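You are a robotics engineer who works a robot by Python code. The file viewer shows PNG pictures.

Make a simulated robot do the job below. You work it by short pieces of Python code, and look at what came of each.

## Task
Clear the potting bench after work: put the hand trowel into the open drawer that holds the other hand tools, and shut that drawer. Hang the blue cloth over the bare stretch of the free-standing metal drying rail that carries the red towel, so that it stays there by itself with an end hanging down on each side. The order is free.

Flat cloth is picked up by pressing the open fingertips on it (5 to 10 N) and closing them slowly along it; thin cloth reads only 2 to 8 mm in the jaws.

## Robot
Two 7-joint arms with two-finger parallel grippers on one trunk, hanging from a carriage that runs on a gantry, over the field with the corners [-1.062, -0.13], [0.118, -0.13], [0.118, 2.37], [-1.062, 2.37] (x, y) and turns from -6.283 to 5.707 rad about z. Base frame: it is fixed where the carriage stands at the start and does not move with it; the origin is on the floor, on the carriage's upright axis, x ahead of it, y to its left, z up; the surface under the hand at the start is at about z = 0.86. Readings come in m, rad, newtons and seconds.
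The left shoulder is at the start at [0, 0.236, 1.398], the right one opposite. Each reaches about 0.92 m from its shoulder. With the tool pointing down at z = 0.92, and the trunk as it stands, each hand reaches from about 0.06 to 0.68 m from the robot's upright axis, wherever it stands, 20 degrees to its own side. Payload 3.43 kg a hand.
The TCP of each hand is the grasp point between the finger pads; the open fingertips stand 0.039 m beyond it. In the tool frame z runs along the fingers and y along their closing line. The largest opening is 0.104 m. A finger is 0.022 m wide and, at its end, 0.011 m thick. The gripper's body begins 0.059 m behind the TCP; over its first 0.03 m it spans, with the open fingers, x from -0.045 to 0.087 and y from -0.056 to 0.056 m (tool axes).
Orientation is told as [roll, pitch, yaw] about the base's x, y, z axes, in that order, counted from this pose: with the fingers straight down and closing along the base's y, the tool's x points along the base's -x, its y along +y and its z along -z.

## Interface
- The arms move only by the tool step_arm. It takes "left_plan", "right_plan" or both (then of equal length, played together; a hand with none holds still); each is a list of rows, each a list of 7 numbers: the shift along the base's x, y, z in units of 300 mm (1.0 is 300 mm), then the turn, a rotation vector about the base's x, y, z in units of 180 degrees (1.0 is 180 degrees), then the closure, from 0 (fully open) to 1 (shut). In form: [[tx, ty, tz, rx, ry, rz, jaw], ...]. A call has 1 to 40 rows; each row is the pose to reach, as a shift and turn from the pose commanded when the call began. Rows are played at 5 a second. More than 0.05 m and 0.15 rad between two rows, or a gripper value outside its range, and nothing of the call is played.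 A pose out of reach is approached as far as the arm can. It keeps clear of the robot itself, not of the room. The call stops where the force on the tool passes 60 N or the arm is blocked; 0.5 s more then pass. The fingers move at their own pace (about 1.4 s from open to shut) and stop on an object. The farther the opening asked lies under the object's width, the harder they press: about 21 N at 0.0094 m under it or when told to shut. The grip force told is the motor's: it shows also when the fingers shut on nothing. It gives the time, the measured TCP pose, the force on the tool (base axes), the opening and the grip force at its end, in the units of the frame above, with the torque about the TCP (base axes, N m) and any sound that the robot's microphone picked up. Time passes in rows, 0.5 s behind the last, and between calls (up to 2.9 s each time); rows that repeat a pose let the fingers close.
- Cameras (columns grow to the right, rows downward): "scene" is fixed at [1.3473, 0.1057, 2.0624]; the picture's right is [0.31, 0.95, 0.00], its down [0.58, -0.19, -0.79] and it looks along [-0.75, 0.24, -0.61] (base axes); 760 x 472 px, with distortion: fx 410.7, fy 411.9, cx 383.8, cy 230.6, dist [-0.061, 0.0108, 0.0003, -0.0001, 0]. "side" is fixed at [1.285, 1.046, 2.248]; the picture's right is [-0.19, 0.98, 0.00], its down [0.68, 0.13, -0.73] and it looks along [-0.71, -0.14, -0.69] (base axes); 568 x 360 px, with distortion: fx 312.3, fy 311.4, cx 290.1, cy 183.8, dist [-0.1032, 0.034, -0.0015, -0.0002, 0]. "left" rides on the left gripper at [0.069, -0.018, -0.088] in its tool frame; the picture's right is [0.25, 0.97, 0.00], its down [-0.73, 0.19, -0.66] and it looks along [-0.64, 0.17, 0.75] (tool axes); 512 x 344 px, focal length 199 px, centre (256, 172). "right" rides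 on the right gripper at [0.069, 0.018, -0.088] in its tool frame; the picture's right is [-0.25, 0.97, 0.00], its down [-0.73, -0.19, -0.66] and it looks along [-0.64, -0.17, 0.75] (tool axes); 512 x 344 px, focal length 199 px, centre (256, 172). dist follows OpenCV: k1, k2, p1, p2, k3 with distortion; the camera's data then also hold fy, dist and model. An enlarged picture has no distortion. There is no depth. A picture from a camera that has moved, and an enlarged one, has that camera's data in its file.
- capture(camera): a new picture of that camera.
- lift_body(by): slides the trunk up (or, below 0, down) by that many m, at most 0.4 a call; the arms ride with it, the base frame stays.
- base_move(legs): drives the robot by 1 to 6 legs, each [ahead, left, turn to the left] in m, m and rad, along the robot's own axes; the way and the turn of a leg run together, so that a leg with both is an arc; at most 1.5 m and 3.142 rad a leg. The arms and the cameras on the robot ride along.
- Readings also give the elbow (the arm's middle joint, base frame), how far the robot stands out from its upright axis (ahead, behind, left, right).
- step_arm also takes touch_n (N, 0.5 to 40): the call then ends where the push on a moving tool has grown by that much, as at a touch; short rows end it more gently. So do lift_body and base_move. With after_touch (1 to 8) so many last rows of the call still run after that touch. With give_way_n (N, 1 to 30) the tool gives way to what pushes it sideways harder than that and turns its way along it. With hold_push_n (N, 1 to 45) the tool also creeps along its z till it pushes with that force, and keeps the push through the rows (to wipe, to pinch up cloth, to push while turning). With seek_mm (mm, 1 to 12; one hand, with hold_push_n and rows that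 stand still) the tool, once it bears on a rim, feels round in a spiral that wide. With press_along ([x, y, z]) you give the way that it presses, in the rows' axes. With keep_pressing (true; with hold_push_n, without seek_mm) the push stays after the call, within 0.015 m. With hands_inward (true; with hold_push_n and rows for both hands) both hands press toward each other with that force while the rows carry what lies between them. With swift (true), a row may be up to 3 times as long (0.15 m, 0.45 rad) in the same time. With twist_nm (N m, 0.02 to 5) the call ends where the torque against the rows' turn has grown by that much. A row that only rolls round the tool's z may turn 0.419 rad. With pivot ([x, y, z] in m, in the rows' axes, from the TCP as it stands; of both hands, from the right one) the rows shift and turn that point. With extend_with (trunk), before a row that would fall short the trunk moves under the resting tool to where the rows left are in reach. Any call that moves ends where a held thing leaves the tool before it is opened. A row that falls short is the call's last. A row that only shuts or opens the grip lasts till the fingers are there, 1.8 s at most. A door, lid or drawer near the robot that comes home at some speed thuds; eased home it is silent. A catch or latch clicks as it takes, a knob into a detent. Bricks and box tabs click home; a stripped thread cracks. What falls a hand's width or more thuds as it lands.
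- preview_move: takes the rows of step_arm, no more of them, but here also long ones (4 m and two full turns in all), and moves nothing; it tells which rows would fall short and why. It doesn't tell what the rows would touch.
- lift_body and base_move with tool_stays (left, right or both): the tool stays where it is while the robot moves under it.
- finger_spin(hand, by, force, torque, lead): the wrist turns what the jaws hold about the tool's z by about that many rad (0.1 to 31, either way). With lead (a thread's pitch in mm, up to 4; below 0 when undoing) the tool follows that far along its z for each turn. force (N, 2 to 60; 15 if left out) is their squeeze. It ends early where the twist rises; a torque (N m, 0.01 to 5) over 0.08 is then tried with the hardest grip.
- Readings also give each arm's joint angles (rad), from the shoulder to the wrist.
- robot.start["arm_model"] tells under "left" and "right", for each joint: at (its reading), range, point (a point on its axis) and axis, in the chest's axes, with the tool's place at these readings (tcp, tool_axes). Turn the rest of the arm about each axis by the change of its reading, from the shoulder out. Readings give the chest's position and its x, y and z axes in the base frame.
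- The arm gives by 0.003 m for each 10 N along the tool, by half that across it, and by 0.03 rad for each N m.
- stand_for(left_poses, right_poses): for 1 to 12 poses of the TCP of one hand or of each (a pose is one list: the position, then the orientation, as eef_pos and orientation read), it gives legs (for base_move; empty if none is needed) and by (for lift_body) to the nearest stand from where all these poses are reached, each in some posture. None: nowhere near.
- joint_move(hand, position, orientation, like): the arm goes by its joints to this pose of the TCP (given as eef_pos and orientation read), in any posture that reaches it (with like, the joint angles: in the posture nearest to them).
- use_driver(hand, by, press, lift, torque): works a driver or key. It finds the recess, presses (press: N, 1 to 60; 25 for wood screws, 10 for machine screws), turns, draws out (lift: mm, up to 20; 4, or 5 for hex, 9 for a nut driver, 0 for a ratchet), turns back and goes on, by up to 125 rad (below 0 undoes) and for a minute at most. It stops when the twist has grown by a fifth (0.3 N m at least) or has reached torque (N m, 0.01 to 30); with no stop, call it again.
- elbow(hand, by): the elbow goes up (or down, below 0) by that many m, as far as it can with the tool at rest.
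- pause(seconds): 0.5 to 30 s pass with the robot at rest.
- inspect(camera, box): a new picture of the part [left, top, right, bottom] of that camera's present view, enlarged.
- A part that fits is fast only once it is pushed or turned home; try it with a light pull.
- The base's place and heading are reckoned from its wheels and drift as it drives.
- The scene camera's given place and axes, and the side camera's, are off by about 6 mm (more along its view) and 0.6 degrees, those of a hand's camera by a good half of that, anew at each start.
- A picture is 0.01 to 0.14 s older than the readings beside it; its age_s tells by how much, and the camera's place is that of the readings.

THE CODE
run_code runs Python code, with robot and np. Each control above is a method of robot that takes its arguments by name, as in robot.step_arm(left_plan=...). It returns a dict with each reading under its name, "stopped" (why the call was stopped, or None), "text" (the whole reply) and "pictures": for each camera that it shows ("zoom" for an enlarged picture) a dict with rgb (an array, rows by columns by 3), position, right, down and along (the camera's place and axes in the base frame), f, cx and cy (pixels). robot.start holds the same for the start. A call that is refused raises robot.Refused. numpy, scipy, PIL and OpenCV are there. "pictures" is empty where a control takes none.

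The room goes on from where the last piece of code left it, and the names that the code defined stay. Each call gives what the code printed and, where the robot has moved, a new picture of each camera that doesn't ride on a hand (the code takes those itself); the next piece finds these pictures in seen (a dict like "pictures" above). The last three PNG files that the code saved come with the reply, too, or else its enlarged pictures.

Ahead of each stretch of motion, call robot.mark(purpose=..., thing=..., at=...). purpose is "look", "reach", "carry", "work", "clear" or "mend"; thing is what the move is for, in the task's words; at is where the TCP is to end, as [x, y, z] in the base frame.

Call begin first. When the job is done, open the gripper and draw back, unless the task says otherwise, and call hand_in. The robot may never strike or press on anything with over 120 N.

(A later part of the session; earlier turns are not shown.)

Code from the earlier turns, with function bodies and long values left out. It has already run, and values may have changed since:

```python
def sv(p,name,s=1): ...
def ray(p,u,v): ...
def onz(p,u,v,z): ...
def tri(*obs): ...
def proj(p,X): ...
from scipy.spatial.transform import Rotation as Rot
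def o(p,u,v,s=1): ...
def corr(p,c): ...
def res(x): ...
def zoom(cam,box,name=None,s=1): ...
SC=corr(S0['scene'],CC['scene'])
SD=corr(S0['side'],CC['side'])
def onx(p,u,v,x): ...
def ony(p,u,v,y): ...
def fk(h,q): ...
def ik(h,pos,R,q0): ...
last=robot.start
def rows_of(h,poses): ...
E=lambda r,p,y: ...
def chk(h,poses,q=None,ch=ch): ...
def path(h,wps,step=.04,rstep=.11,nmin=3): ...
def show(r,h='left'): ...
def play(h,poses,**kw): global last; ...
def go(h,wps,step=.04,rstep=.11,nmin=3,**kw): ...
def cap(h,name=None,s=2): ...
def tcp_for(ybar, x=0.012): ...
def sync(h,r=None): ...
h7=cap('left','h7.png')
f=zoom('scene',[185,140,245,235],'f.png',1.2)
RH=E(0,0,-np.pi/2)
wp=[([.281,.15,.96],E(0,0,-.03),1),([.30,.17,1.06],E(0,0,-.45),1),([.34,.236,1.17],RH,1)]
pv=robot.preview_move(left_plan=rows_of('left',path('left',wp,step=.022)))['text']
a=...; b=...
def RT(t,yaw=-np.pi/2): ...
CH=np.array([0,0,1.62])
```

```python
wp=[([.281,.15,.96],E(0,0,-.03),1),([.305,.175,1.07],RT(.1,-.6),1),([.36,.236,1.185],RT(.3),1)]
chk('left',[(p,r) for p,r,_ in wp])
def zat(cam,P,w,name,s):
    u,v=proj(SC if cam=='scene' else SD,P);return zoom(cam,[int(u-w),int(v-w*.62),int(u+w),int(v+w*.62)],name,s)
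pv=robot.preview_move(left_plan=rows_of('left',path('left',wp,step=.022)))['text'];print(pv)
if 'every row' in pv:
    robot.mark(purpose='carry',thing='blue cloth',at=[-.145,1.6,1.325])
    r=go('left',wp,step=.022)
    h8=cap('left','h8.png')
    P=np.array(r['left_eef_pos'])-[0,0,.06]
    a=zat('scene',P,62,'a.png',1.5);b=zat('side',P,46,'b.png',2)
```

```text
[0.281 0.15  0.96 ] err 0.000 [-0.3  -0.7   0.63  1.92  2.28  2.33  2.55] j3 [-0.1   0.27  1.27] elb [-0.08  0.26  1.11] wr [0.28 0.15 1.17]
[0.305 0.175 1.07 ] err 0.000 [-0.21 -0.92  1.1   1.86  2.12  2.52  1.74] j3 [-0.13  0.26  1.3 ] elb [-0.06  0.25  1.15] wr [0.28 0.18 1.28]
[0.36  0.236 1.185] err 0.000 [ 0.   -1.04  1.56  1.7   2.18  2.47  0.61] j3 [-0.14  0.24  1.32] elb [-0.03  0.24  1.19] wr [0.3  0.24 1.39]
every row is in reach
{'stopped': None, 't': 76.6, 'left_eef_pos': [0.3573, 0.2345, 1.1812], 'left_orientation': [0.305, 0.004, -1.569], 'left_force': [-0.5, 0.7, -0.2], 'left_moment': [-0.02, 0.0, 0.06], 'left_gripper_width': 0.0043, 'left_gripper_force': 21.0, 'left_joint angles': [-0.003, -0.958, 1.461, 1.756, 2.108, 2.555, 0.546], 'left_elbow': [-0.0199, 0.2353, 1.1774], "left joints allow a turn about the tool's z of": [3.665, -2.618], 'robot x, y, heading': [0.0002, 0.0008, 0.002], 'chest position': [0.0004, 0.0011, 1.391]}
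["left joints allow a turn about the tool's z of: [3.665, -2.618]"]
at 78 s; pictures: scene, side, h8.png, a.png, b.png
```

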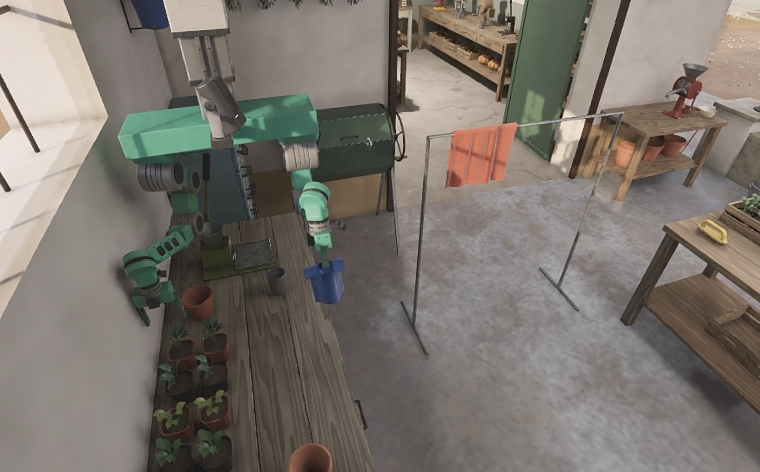

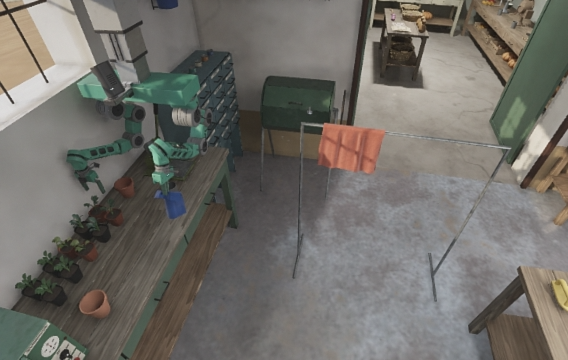

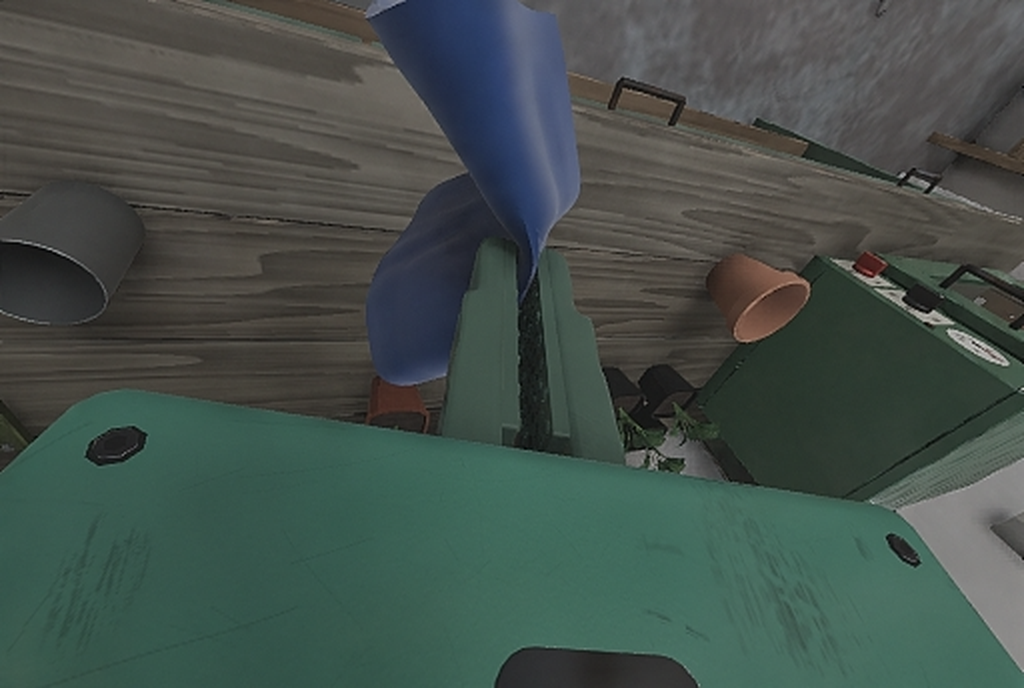

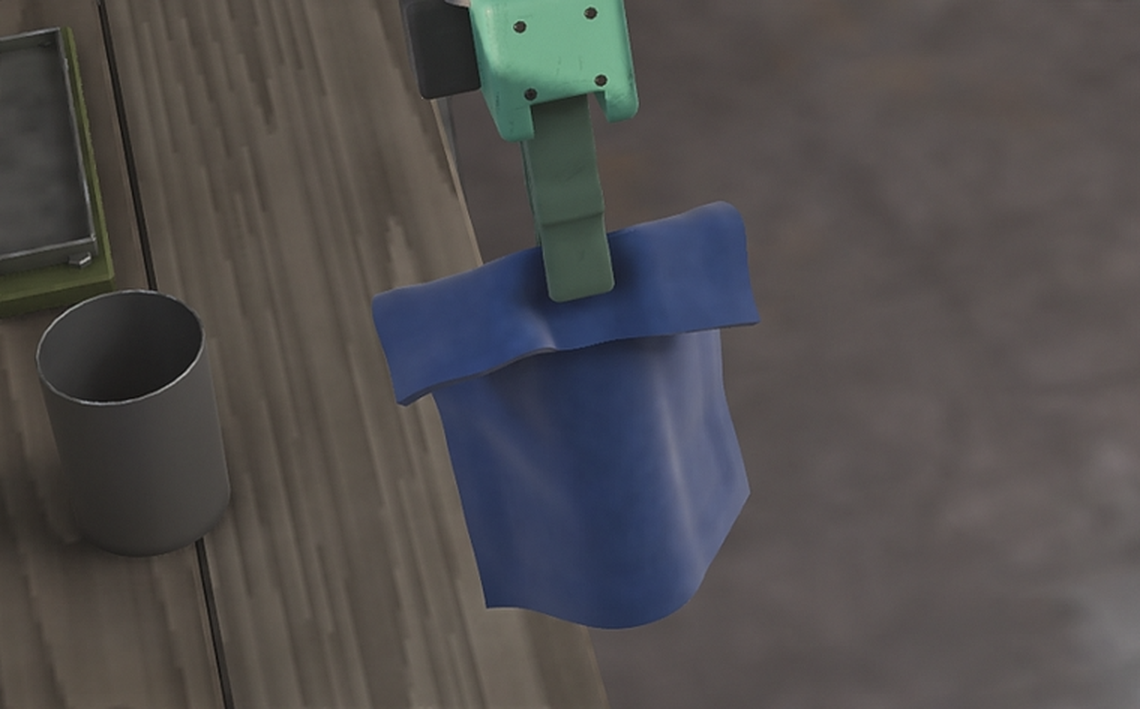

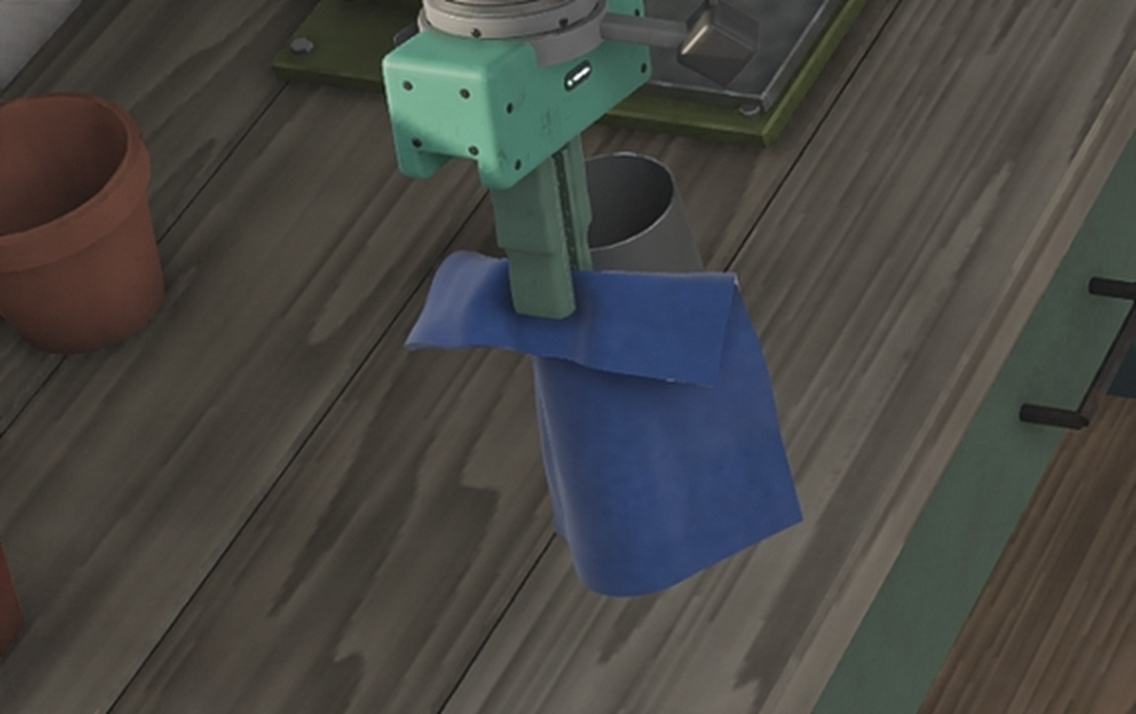

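```python
T=np.array(last['left_eef_pos'])
for n,u,v in[('flap-',(400,404),(406,346)),('flap+',(758,322),(713,386)),('fold+',(738,206),(735,274)),('bot+',(749,492),(801,518)),('tip',(582,298),(542,316))]:
    x,e=tri((a,u[0]/1.5,u[1]/1.5),(b,v[0]/2,v[1]/2));print(n,x-T,e)
print('lever top',onx(f,402/1.2,85/1.2,-.24))
robot.mark(purpose='carry',thing='blue cloth',at=[-.145,1.6,1.325])
r=robot.lift_body(by=.225);last=r;show(r);print(r['right_eef_pos'],r['right_elbow'],r['stands out'])
if not r['stopped'] and r['left_gripper_width']>.002:
    r=robot.base_move(legs=[[-.08,.28,0],[-.54,.25,0],[-.03,.83,0]]);last=r;print(r['text'])
    h9=cap('left','h9.png')
    P=np.array(r['left_eef_pos'])+[.05,0,-.07]
    a=zat('scene',P,50,'a.png',1.5);b=zat('side',P,46,'b.png',2)
```

```text
flap- [ 0.0175 -0.0678 -0.0472] [0.0003, 0.0003]
flap+ [ 0.0092  0.0648 -0.0527] [0.0001, 0.0001]
fold+ [-0.0247  0.0664 -0.0226] [0.002, 0.002]
bot+ [-0.0185  0.0622 -0.1675] [0.0001, 0.0001]
tip [ 0.0142  0.0009 -0.0185] [0.0, 0.0]
lever top [-0.24   -0.1095  1.3297]
{'stopped': None, 't': 80.8, 'left_eef_pos': [0.3584, 0.2358, 1.406], 'left_orientation': [0.305, 0.003, -1.568], 'left_force': [0.5, -1.2, -1.0], 'left_moment': [0.0, 0.05, 0.05], 'left_gripper_width': 0.0043, 'left_gripper_force': 20.7, 'left_joint angles': [-0.003, -0.97, 1.484, 1.747, 2.112, 2.55, 0.552], 'left_elbow': [-0.0194, 0.2365, 1.4007], 'robot x, y, heading': [0.0002, 0.0008, 0.002], 'chest position': [0.0001, -0.0001, 1.6145]}
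[0.2923, -0.3111, 1.2667] [-0.0565, -0.2212, 1.3687] [0.393, 0.21, 0.331, 0.377]
t: 90.1
left_eef_pos: [-0.2958, 1.5694, 1.4061]
left_orientation: [0.306, 0.002, -1.576]
left_force: [-0.1, 0.0, 0.8]
left_moment: [-0.03, 0.0, 0.1]
left_gripper_width: 0.0043
left_gripper_force: 20.8
left_joint angles: [-0.002, -0.974, 1.487, 1.745, 2.112, 2.553, 0.543]
left_elbow: [-0.6725, 1.5714, 1.4004]
right_eef_pos: [-0.3596, 1.0234, 1.2683]
right_orientation: [-0.002, -0.001, 0.0]
right_force: [-1.6, -0.6, -0.4]
right_moment: [0.03, 0.05, 0.0]
right_gripper_width: 0.1043
right_gripper_force: 0.1
right_joint angles: [0.25, -0.937, 1.154, 1.759, 2.073, 2.606, 1.822]
right_elbow: [-0.7128, 1.1116, 1.3685]
trunk travel left (down, up): [-0.628, 0.012]
robot x, y, heading: [-0.6526, 1.3387, -0.002]
stands out: [0.393, 0.21, 0.331, 0.377]
chest position: [-0.6538, 1.3337, 1.6138]
chest axes: [[1.0, -0.0008, 0.0], [0.0008, 1.0, -0.0001], [0.0, 0.0001, 1.0]]
at 92 s; pictures: scene, side, h9.png, a.png, b.png
```

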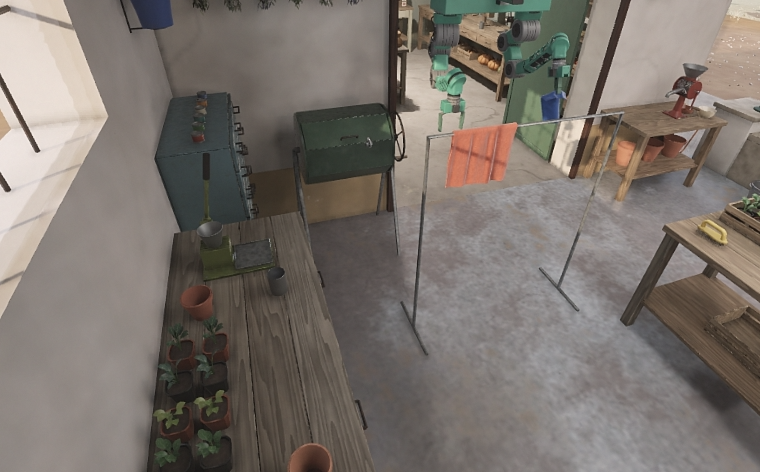

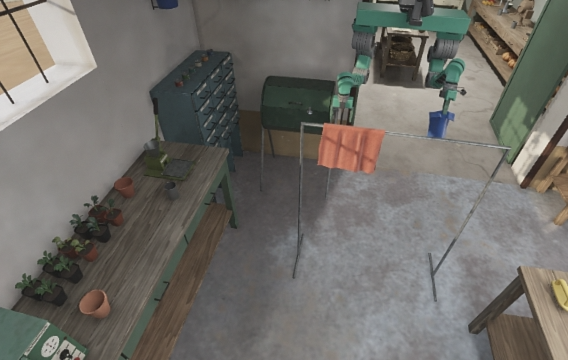

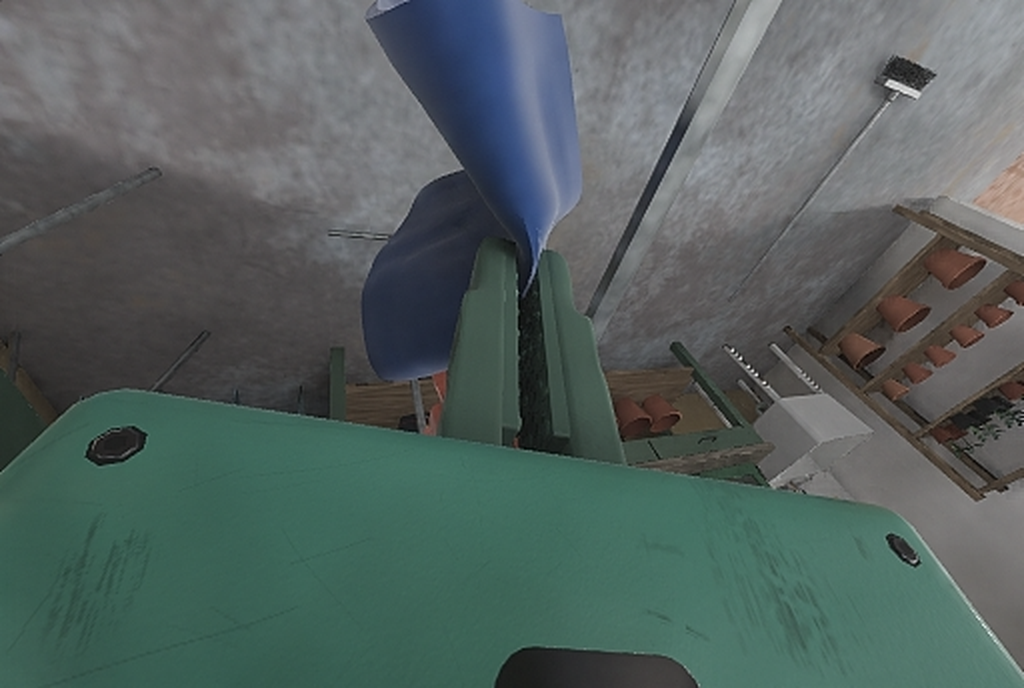

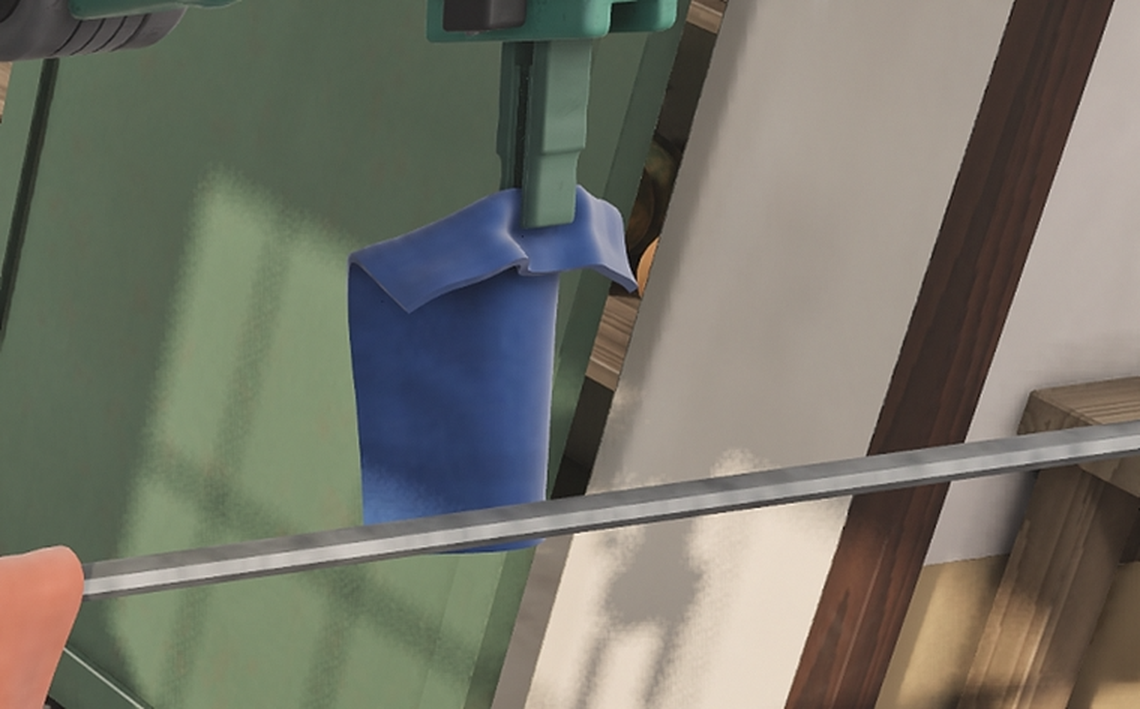

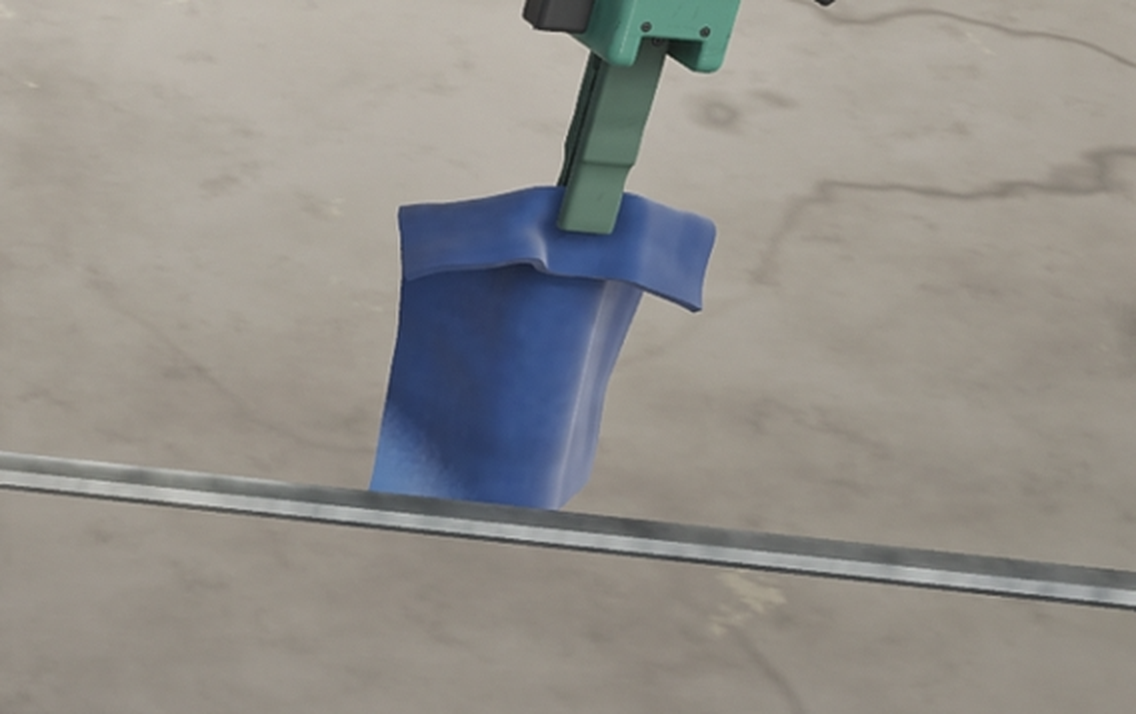

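```python
T=np.array(last['left_eef_pos'])
tip,e=tri((a,550/1.5,225/1.5),(b,585/2,232/2));off=tip-(T+[.0142,.0009,-.0185]);print(tip,e,'world-odom',off)
for n,u,v in[('flap-',(408,312),(404,279)),('flap+',(635,291),(699,310)),('fold-',(349,260),(400,208))]:
    x,e=tri((a,u[0]/1.5,u[1]/1.5),(b,v[0]/2,v[1]/2));print(n,x-T-off,e)
for z in(1.29,1.298,1.306): print(onz(h9,758/2,0,z),onz(h9,602/2,312/2,z))
print('width',onz(h9,734/2,0,1.298),onz(h9,783/2,0,1.298))
print('side line',onx(b,560/2,527/2,-.177),onx(b,560/2,527/2,-.167),onx(b,560/2,509/2,-.177),onx(b,560/2,546/2,-.177))
hr=cap('right','hr.png')
print([2*proj(hr,np.array([-.177,y,1.298])-off) for y in(.85,.9,1.2,1.3)])
```

```text
[-0.2838  1.5701  1.3891] [0.0003, 0.0003] world-odom [-0.0022 -0.0002  0.0015]
flap- [ 0.0189 -0.0695 -0.0491] [0.0002, 0.0002]
flap+ [ 0.008   0.0646 -0.0567] [0.0005, 0.0005]
fold- [-0.032  -0.0672 -0.0418] [0.001, 0.001]
[-0.1661  1.6665  1.29  ] [-0.1656  1.486   1.29  ]
[-0.1732  1.6654  1.298 ] [-0.1728  1.4922  1.298 ]
[-0.1804  1.6643  1.306 ] [-0.1799  1.4985  1.306 ]
width [-0.1854  1.6624  1.298 ] [-0.1601  1.6686  1.298 ]
side line [-0.177   1.5721  1.3   ] [-0.167   1.5685  1.3064] [-0.177   1.569   1.3094] [-0.177   1.5754  1.29  ]
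[array([310.8616, 649.1529]), array([387.0379, 643.7772]), array([993.5802, 600.9734]), array([1279.1219,  580.8226])]
at 93 s; pictures: hr.png
```

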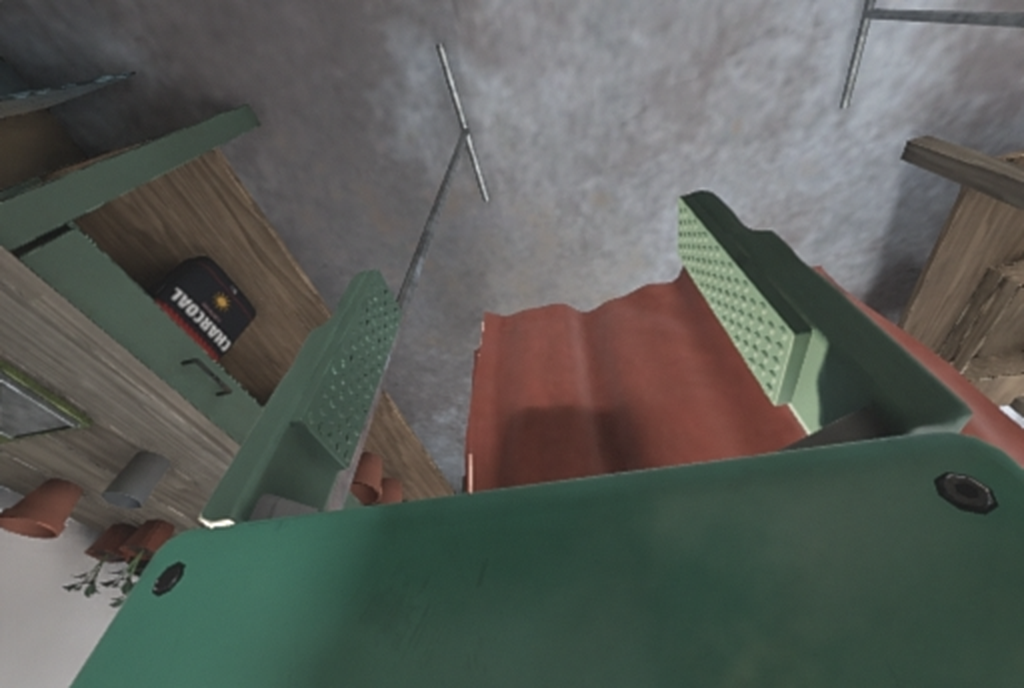

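```python
sync('left')
RX,RZ,RY=-.174,1.299,1.572
def tp(dx,dz_,t,j=1):
    R=RT(t);return (np.array([RX+dx,RY,RZ+dz_])-R.apply([0,0,-.021]),R,j)
wp=[tp(-.045,.075,.22),tp(0,.066,.14),tp(.035,.047,.06),tp(.05,.015,0),tp(.046,-.01,0)]
chk('left',[(p,r) for p,r,_ in wp],ch=np.array(last['chest position']))
pp=path('left',wp,step=.011);print(len(pp))
pv=robot.preview_move(left_plan=rows_of('left',pp))['text'];print(pv)
if 'every row' in pv:
    robot.mark(purpose='carry',thing='blue cloth',at=wp[-1][0].tolist())
    r=play('left',pp)
    h10=cap('left','h10.png')
    P=np.array([RX,RY,RZ])
    a=zat('scene',P,45,'a.png',1.5);b=zat('side',P,42,'b.png',2)
```

```text
[-0.224  1.572  1.394] err 0.000 [ 0.01 -0.62  1.53  1.29  2.07  2.61  0.49] j3 [-0.75  1.57  1.48] elb [-0.6   1.57  1.41] wr [-0.27  1.57  1.6 ]
[-0.177  1.572  1.386] err 0.000 [ 0.01 -0.34  1.49  0.99  2.04  2.65  0.46] j3 [-0.71  1.57  1.46] elb [-0.55  1.57  1.43] wr [-0.21  1.57  1.6 ]
[-0.14   1.572  1.367] err 0.000 [ 0.   -0.1   1.36  0.79  2.04  2.64  0.46] j3 [-0.67  1.57  1.45] elb [-0.5   1.57  1.44] wr [-0.15  1.57  1.58]
[-0.124  1.572  1.335] err 0.000 [0.   0.02 1.23 0.72 2.08 2.59 0.51] j3 [-0.65  1.57  1.45] elb [-0.49  1.57  1.44] wr [-0.12  1.57  1.55]
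[-0.128  1.572  1.31 ] err 0.000 [ 0.   -0.01  1.18  0.78  2.14  2.53  0.56] j3 [-0.66  1.57  1.45] elb [-0.49  1.57  1.42] wr [-0.13  1.57  1.52]
22
every row is in reach
{'stopped': None, 't': 97.6, 'left_eef_pos': [-0.1286, 1.5705, 1.3099], 'left_orientation': [0.002, 0.001, -1.567], 'left_force': [-0.3, 0.5, -0.1], 'left_moment': [-0.02, -0.06, 0.0], 'left_gripper_width': 0.0043, 'left_gripper_force': 21.1, 'left_joint angles': [0.003, -0.028, 1.18, 0.784, 2.15, 2.505, 0.581], 'left_elbow': [-0.4931, 1.5689, 1.4262], "left joints allow a turn about the tool's z of": [3.665, -2.618], 'robot x, y, heading': [-0.6526, 1.339, -0.002], 'chest position': [-0.6531, 1.3338, 1.6173]}
["left joints allow a turn about the tool's z of: [3.665, -2.618]"]
at 98 s; pictures: scene, side, h10.png, a.png, b.png
```

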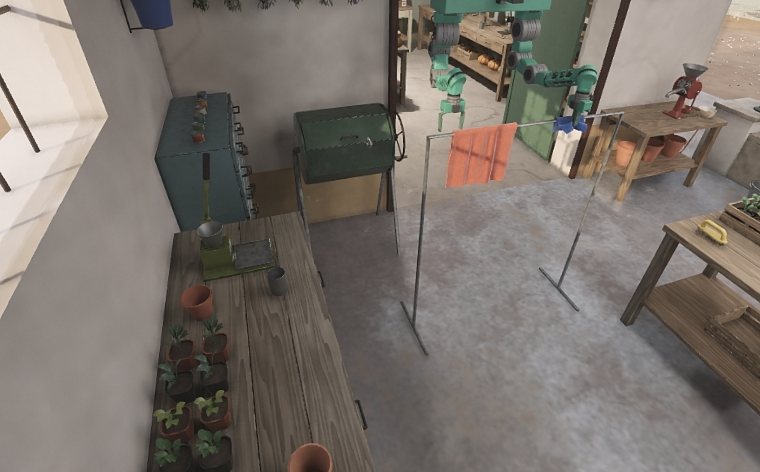

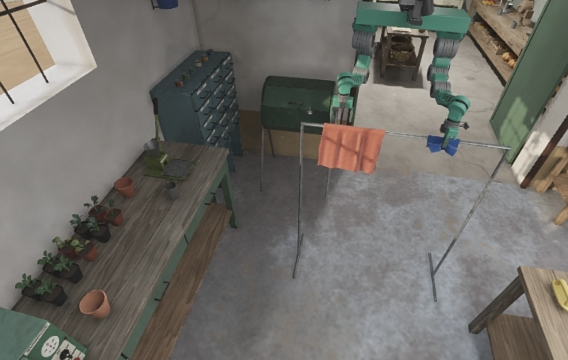

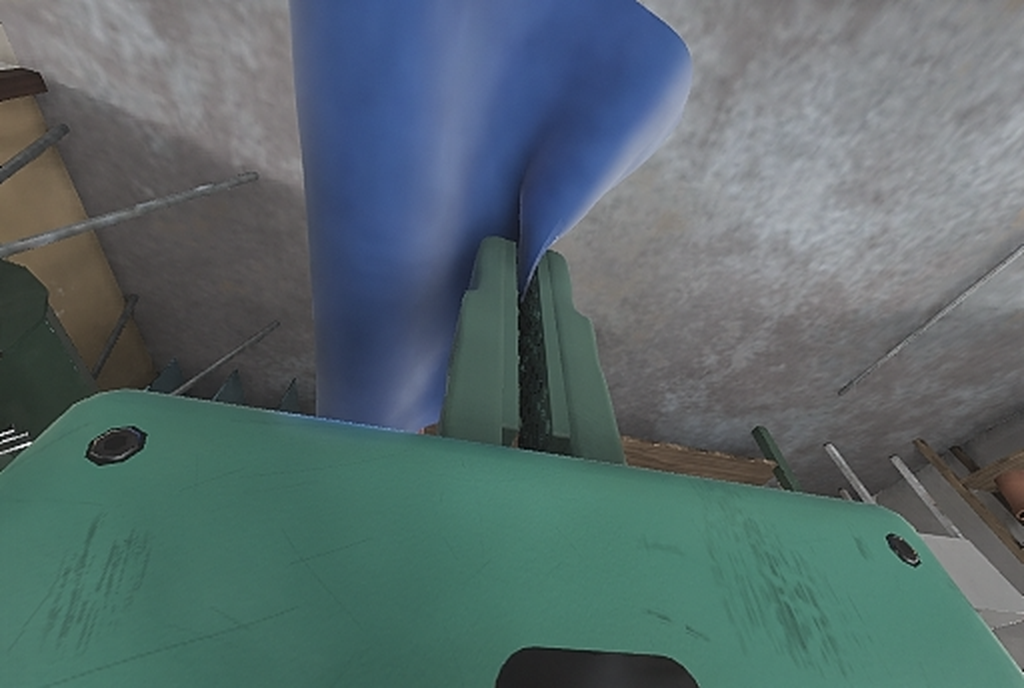

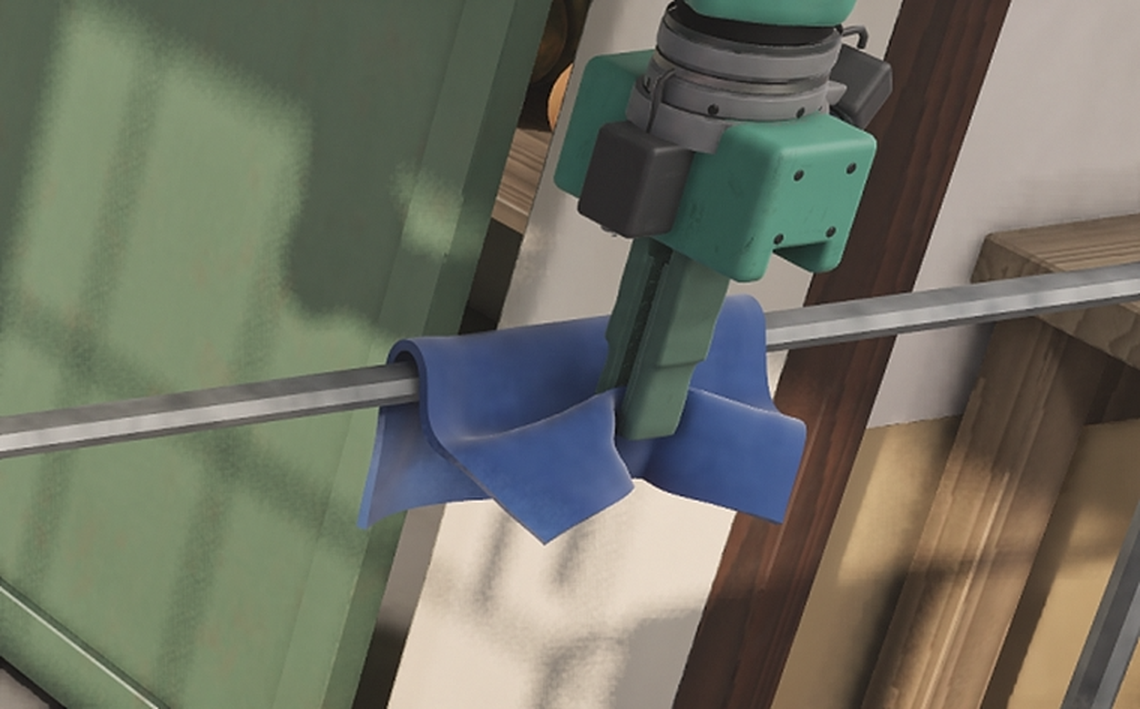

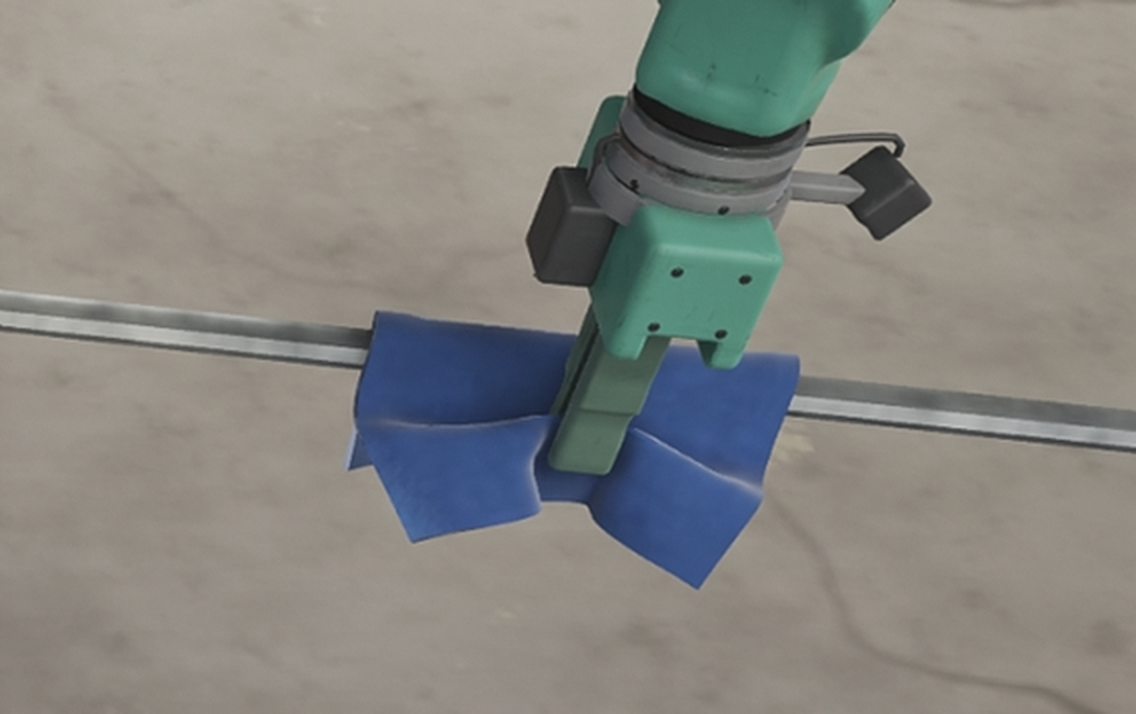

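```python
for n,u,v in[('back corner',(363,527),(347,470)),('top',(403,341),(377,313)),('front corner-',(545,543),(413,542)),('front corner+',(783,523),(698,588)),('bend',(437,445),(357,425))]:
    x,e=tri((a,u[0]/1.5,u[1]/1.5),(b,v[0]/2,v[1]/2));print(n,x-[-.177,RY,1.3],e)
```

```text
back corner [-0.0145 -0.063  -0.0713] [0.0006, 0.0006]
top [-0.0056 -0.0769  0.0134] [0.0005, 0.0005]
front corner- [ 0.0793 -0.0577 -0.0384] [0.0002, 0.0002]
front corner+ [ 0.0855  0.0516 -0.0412] [0.0003, 0.0003]
bend [ 0.0339 -0.0813 -0.0145] [0.0014, 0.0014]
at 98 s; pictures: none, as the robot has not moved
```

```python
robot.mark(purpose='clear',thing='blue cloth',at=[-.33,RY,1.46])
pp=[tp(.048,-.010,0,.88),tp(.052,-.009,0,.78),tp(.057,-.007,0,.68),tp(.062,-.004,0,.58),tp(.066,.002,0,.55),tp(.068,.012,.02,.55),tp(.068,.025,.04,.55)]
r=play('left',pp)
h11=cap('left','h11.png')
a=zat('scene',P,45,'a.png',1.5);b=zat('side',P,42,'b.png',2)
```

```text
{'stopped': None, 't': 100.1, 'left_eef_pos': [-0.1076, 1.573, 1.3456], 'left_orientation': [0.04, 0.001, -1.569], 'left_force': [0.7, 1.0, 0.3], 'left_moment': [0.0, -0.04, -0.04], 'left_gripper_width': 0.0469, 'left_gripper_force': 0.0, 'left_joint angles': [0.005, 0.075, 1.18, 0.731, 2.131, 2.534, 0.557], 'left_elbow': [-0.4773, 1.5705, 1.4416], "left joints allow a turn about the tool's z of": [3.665, -2.618], 'robot x, y, heading': [-0.6526, 1.339, -0.002], 'chest position': [-0.6531, 1.3338, 1.6173]}
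["left joints allow a turn about the tool's z of: [3.665, -2.618]"]
at 102 s; pictures: scene, side, h11.png, a.png, b.png
```

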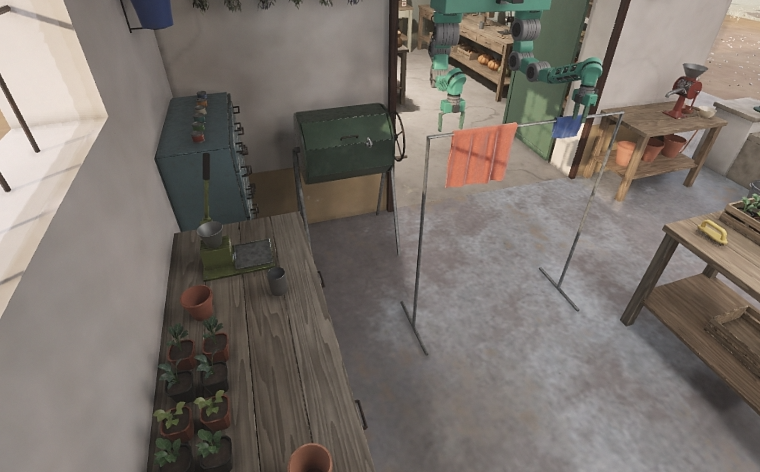

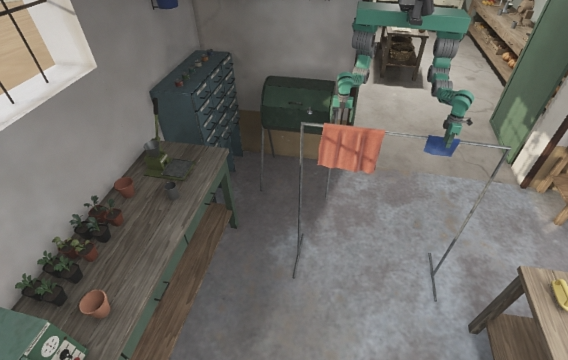

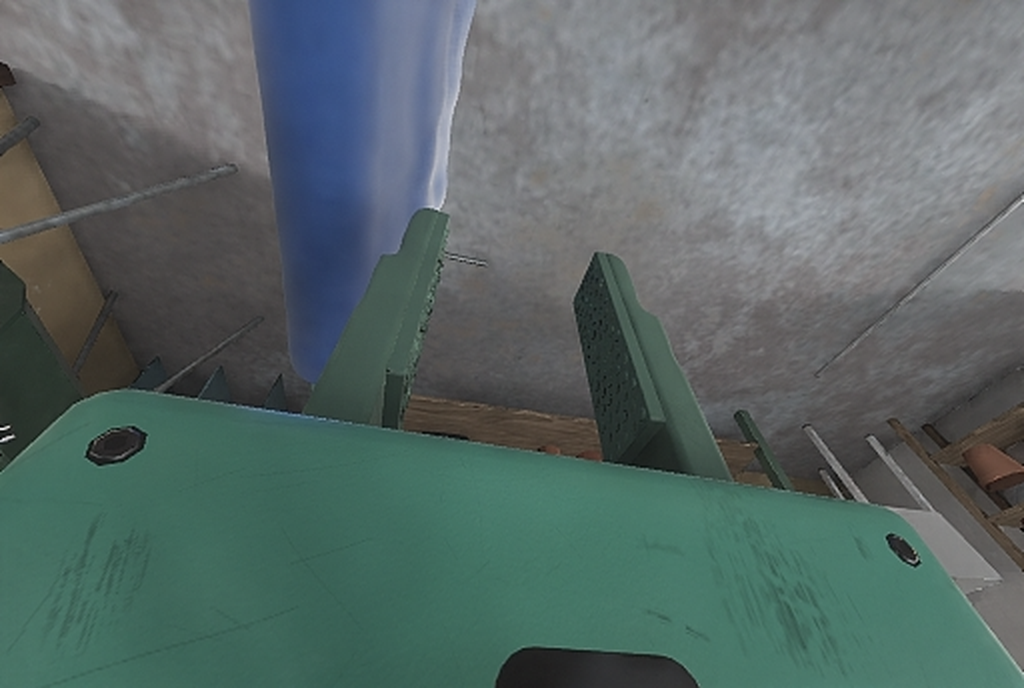

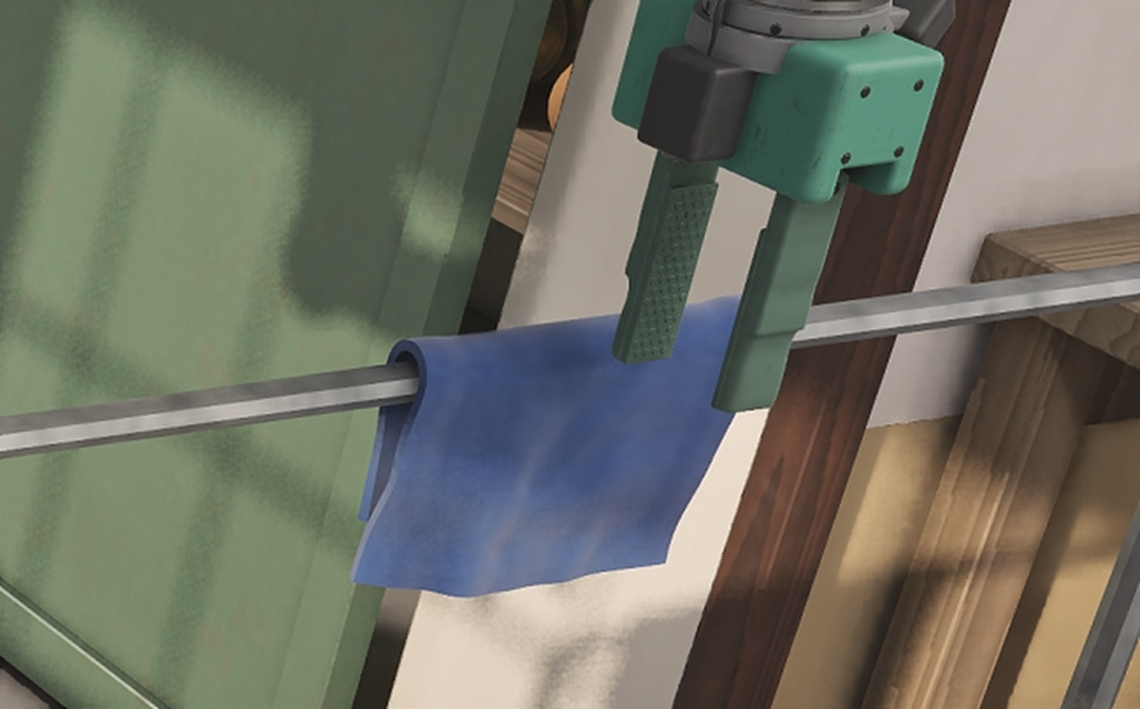

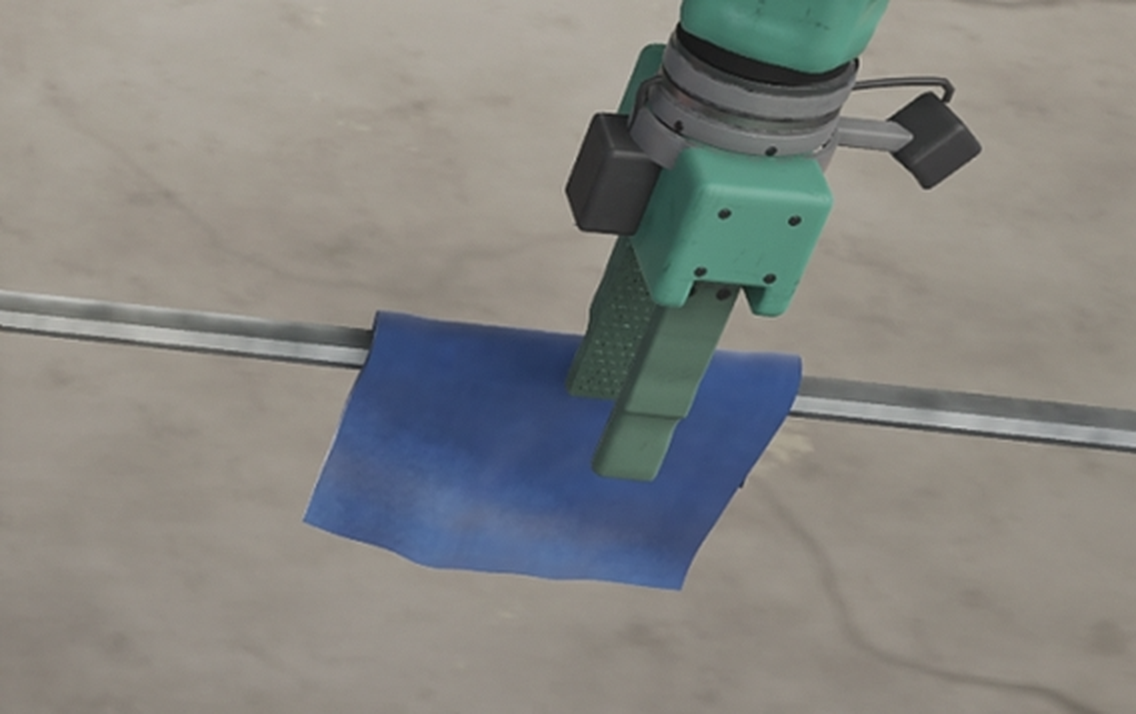

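```python
wp=[([-.115,RY,1.41],RT(.17),.45),([-.20,RY,1.45],RT(.33),.15),([-.33,RY,1.455],RT(.42),0)]
pp=path('left',wp,step=.03)
pv=robot.preview_move(left_plan=rows_of('left',pp))['text'];print(pv)
if 'every row' in pv:
    robot.mark(purpose='clear',thing='blue cloth',at=[-.33,RY,1.455])
    r=play('left',pp)
    a=zat('scene',P,45,'a.png',1.5);b=zat('side',P,42,'b.png',2)
    c=zoom('side',[10,130,260,340],'c.png',2)
```

```text
every row is in reach
{'stopped': None, 't': 104.7, 'left_eef_pos': [-0.3301, 1.5727, 1.4562], 'left_orientation': [0.417, -0.003, -1.57], 'left_force': [-0.7, 0.7, 0.5], 'left_moment': [0.0, -0.02, 0.01], 'left_gripper_width': 0.1029, 'left_gripper_force': 0.0, 'left_joint angles': [0.01, -1.009, 1.384, 2.039, 2.039, 2.653, 0.457], 'left_elbow': [-0.6945, 1.5704, 1.3971], "left joints allow a turn about the tool's z of": [3.491, -2.618], 'robot x, y, heading': [-0.6526, 1.339, -0.002], 'chest position': [-0.6531, 1.3338, 1.6173]}
["left joints allow a turn about the tool's z of: [3.491, -2.618]"]
at 105 s; pictures: scene, side, a.png, b.png, c.png
```

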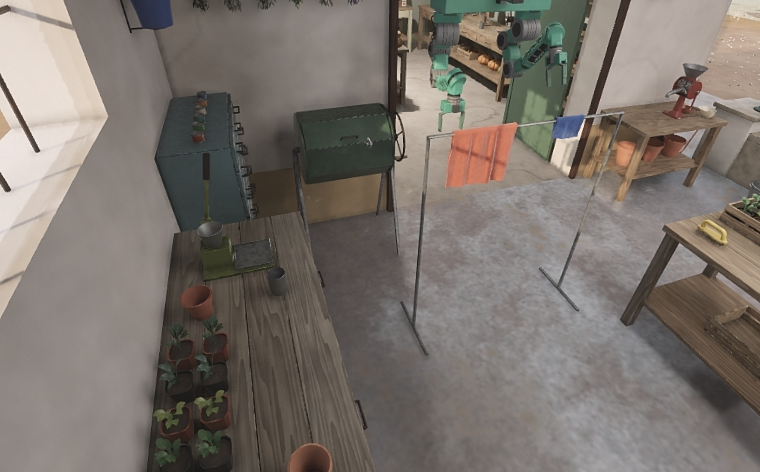

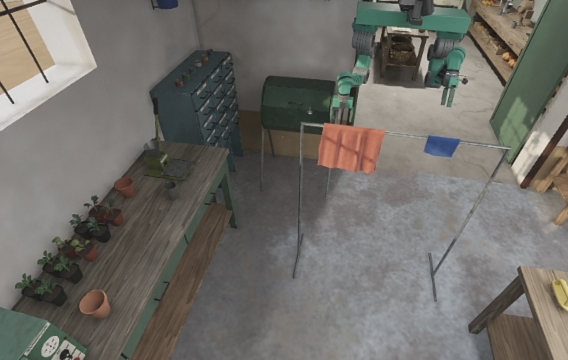

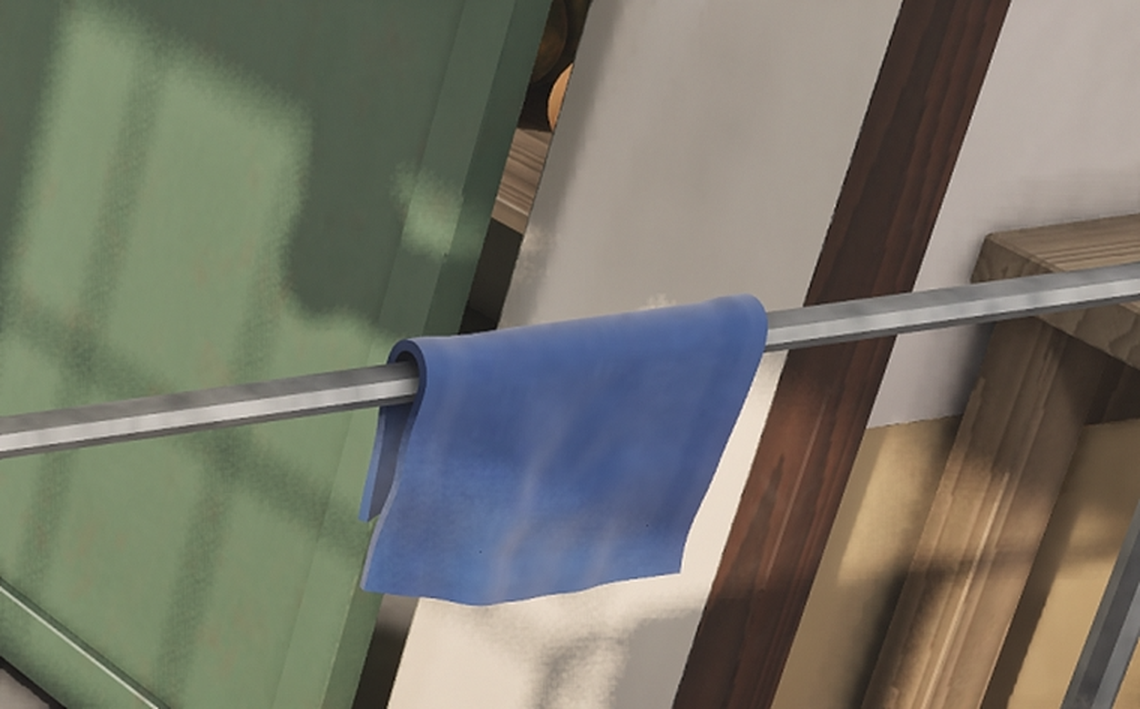

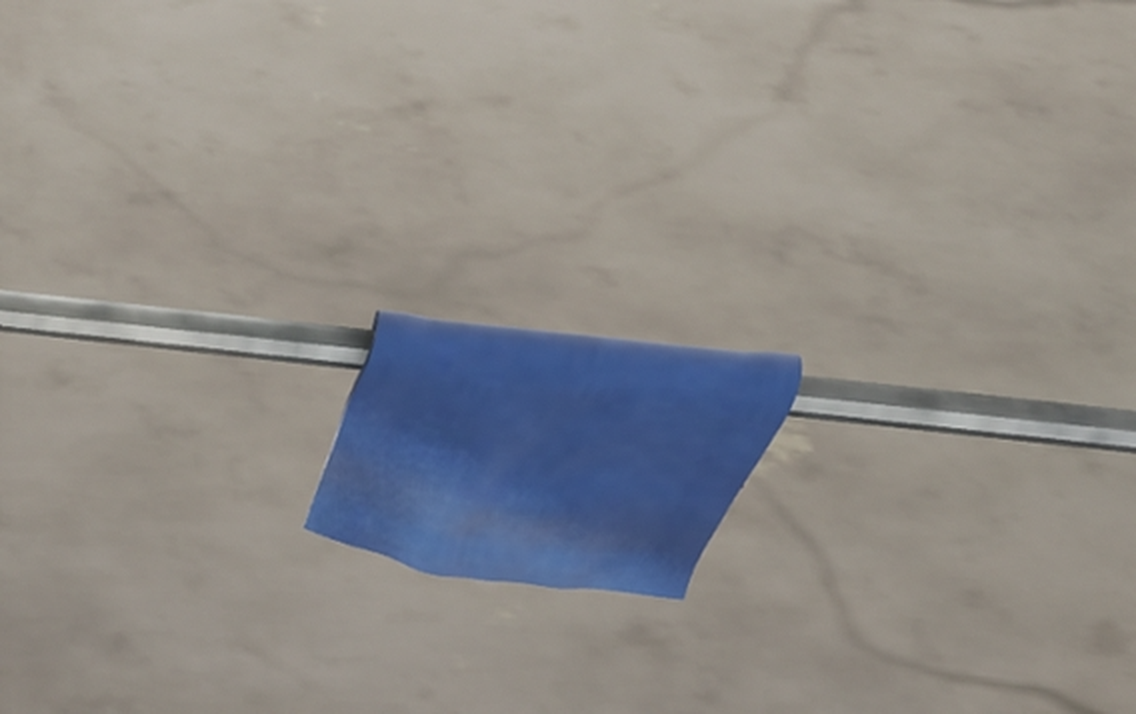

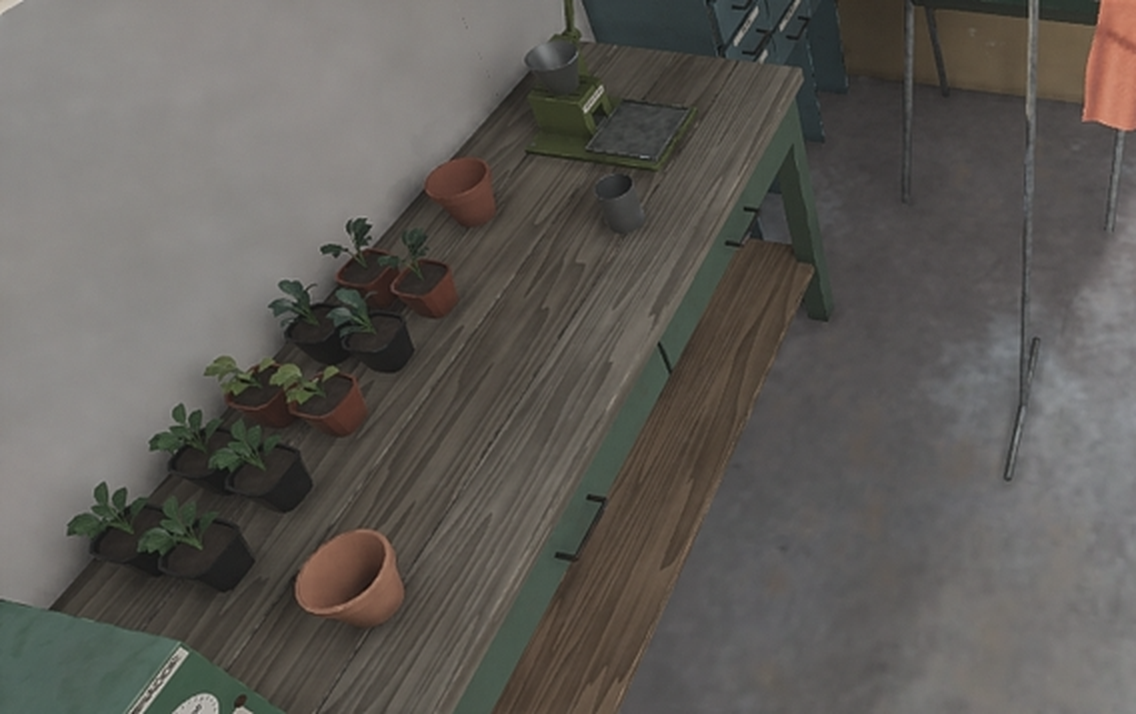

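```python
robot.pause(seconds=4)
a2=zat('scene',P,45,'a.png',1.5)
def ext(p):
    im=p['rgb'].astype(int);m=(im[...,2]>im[...,0]+25)&(im[...,2]>im[...,1]+15);v,u=np.nonzero(m);return m.sum(),u.mean(),v.mean(),np.percentile(v,99.8)
print(ext(a),ext(a2))
```

```text
(np.int64(40096), np.float64(372.52895550678375), np.float64(301.4299181963288), np.float64(400.0)) (np.int64(40089), np.float64(372.5582828207239), np.float64(301.43178926887674), np.float64(400.0))
at 109 s; pictures: scene, side, a.png
```

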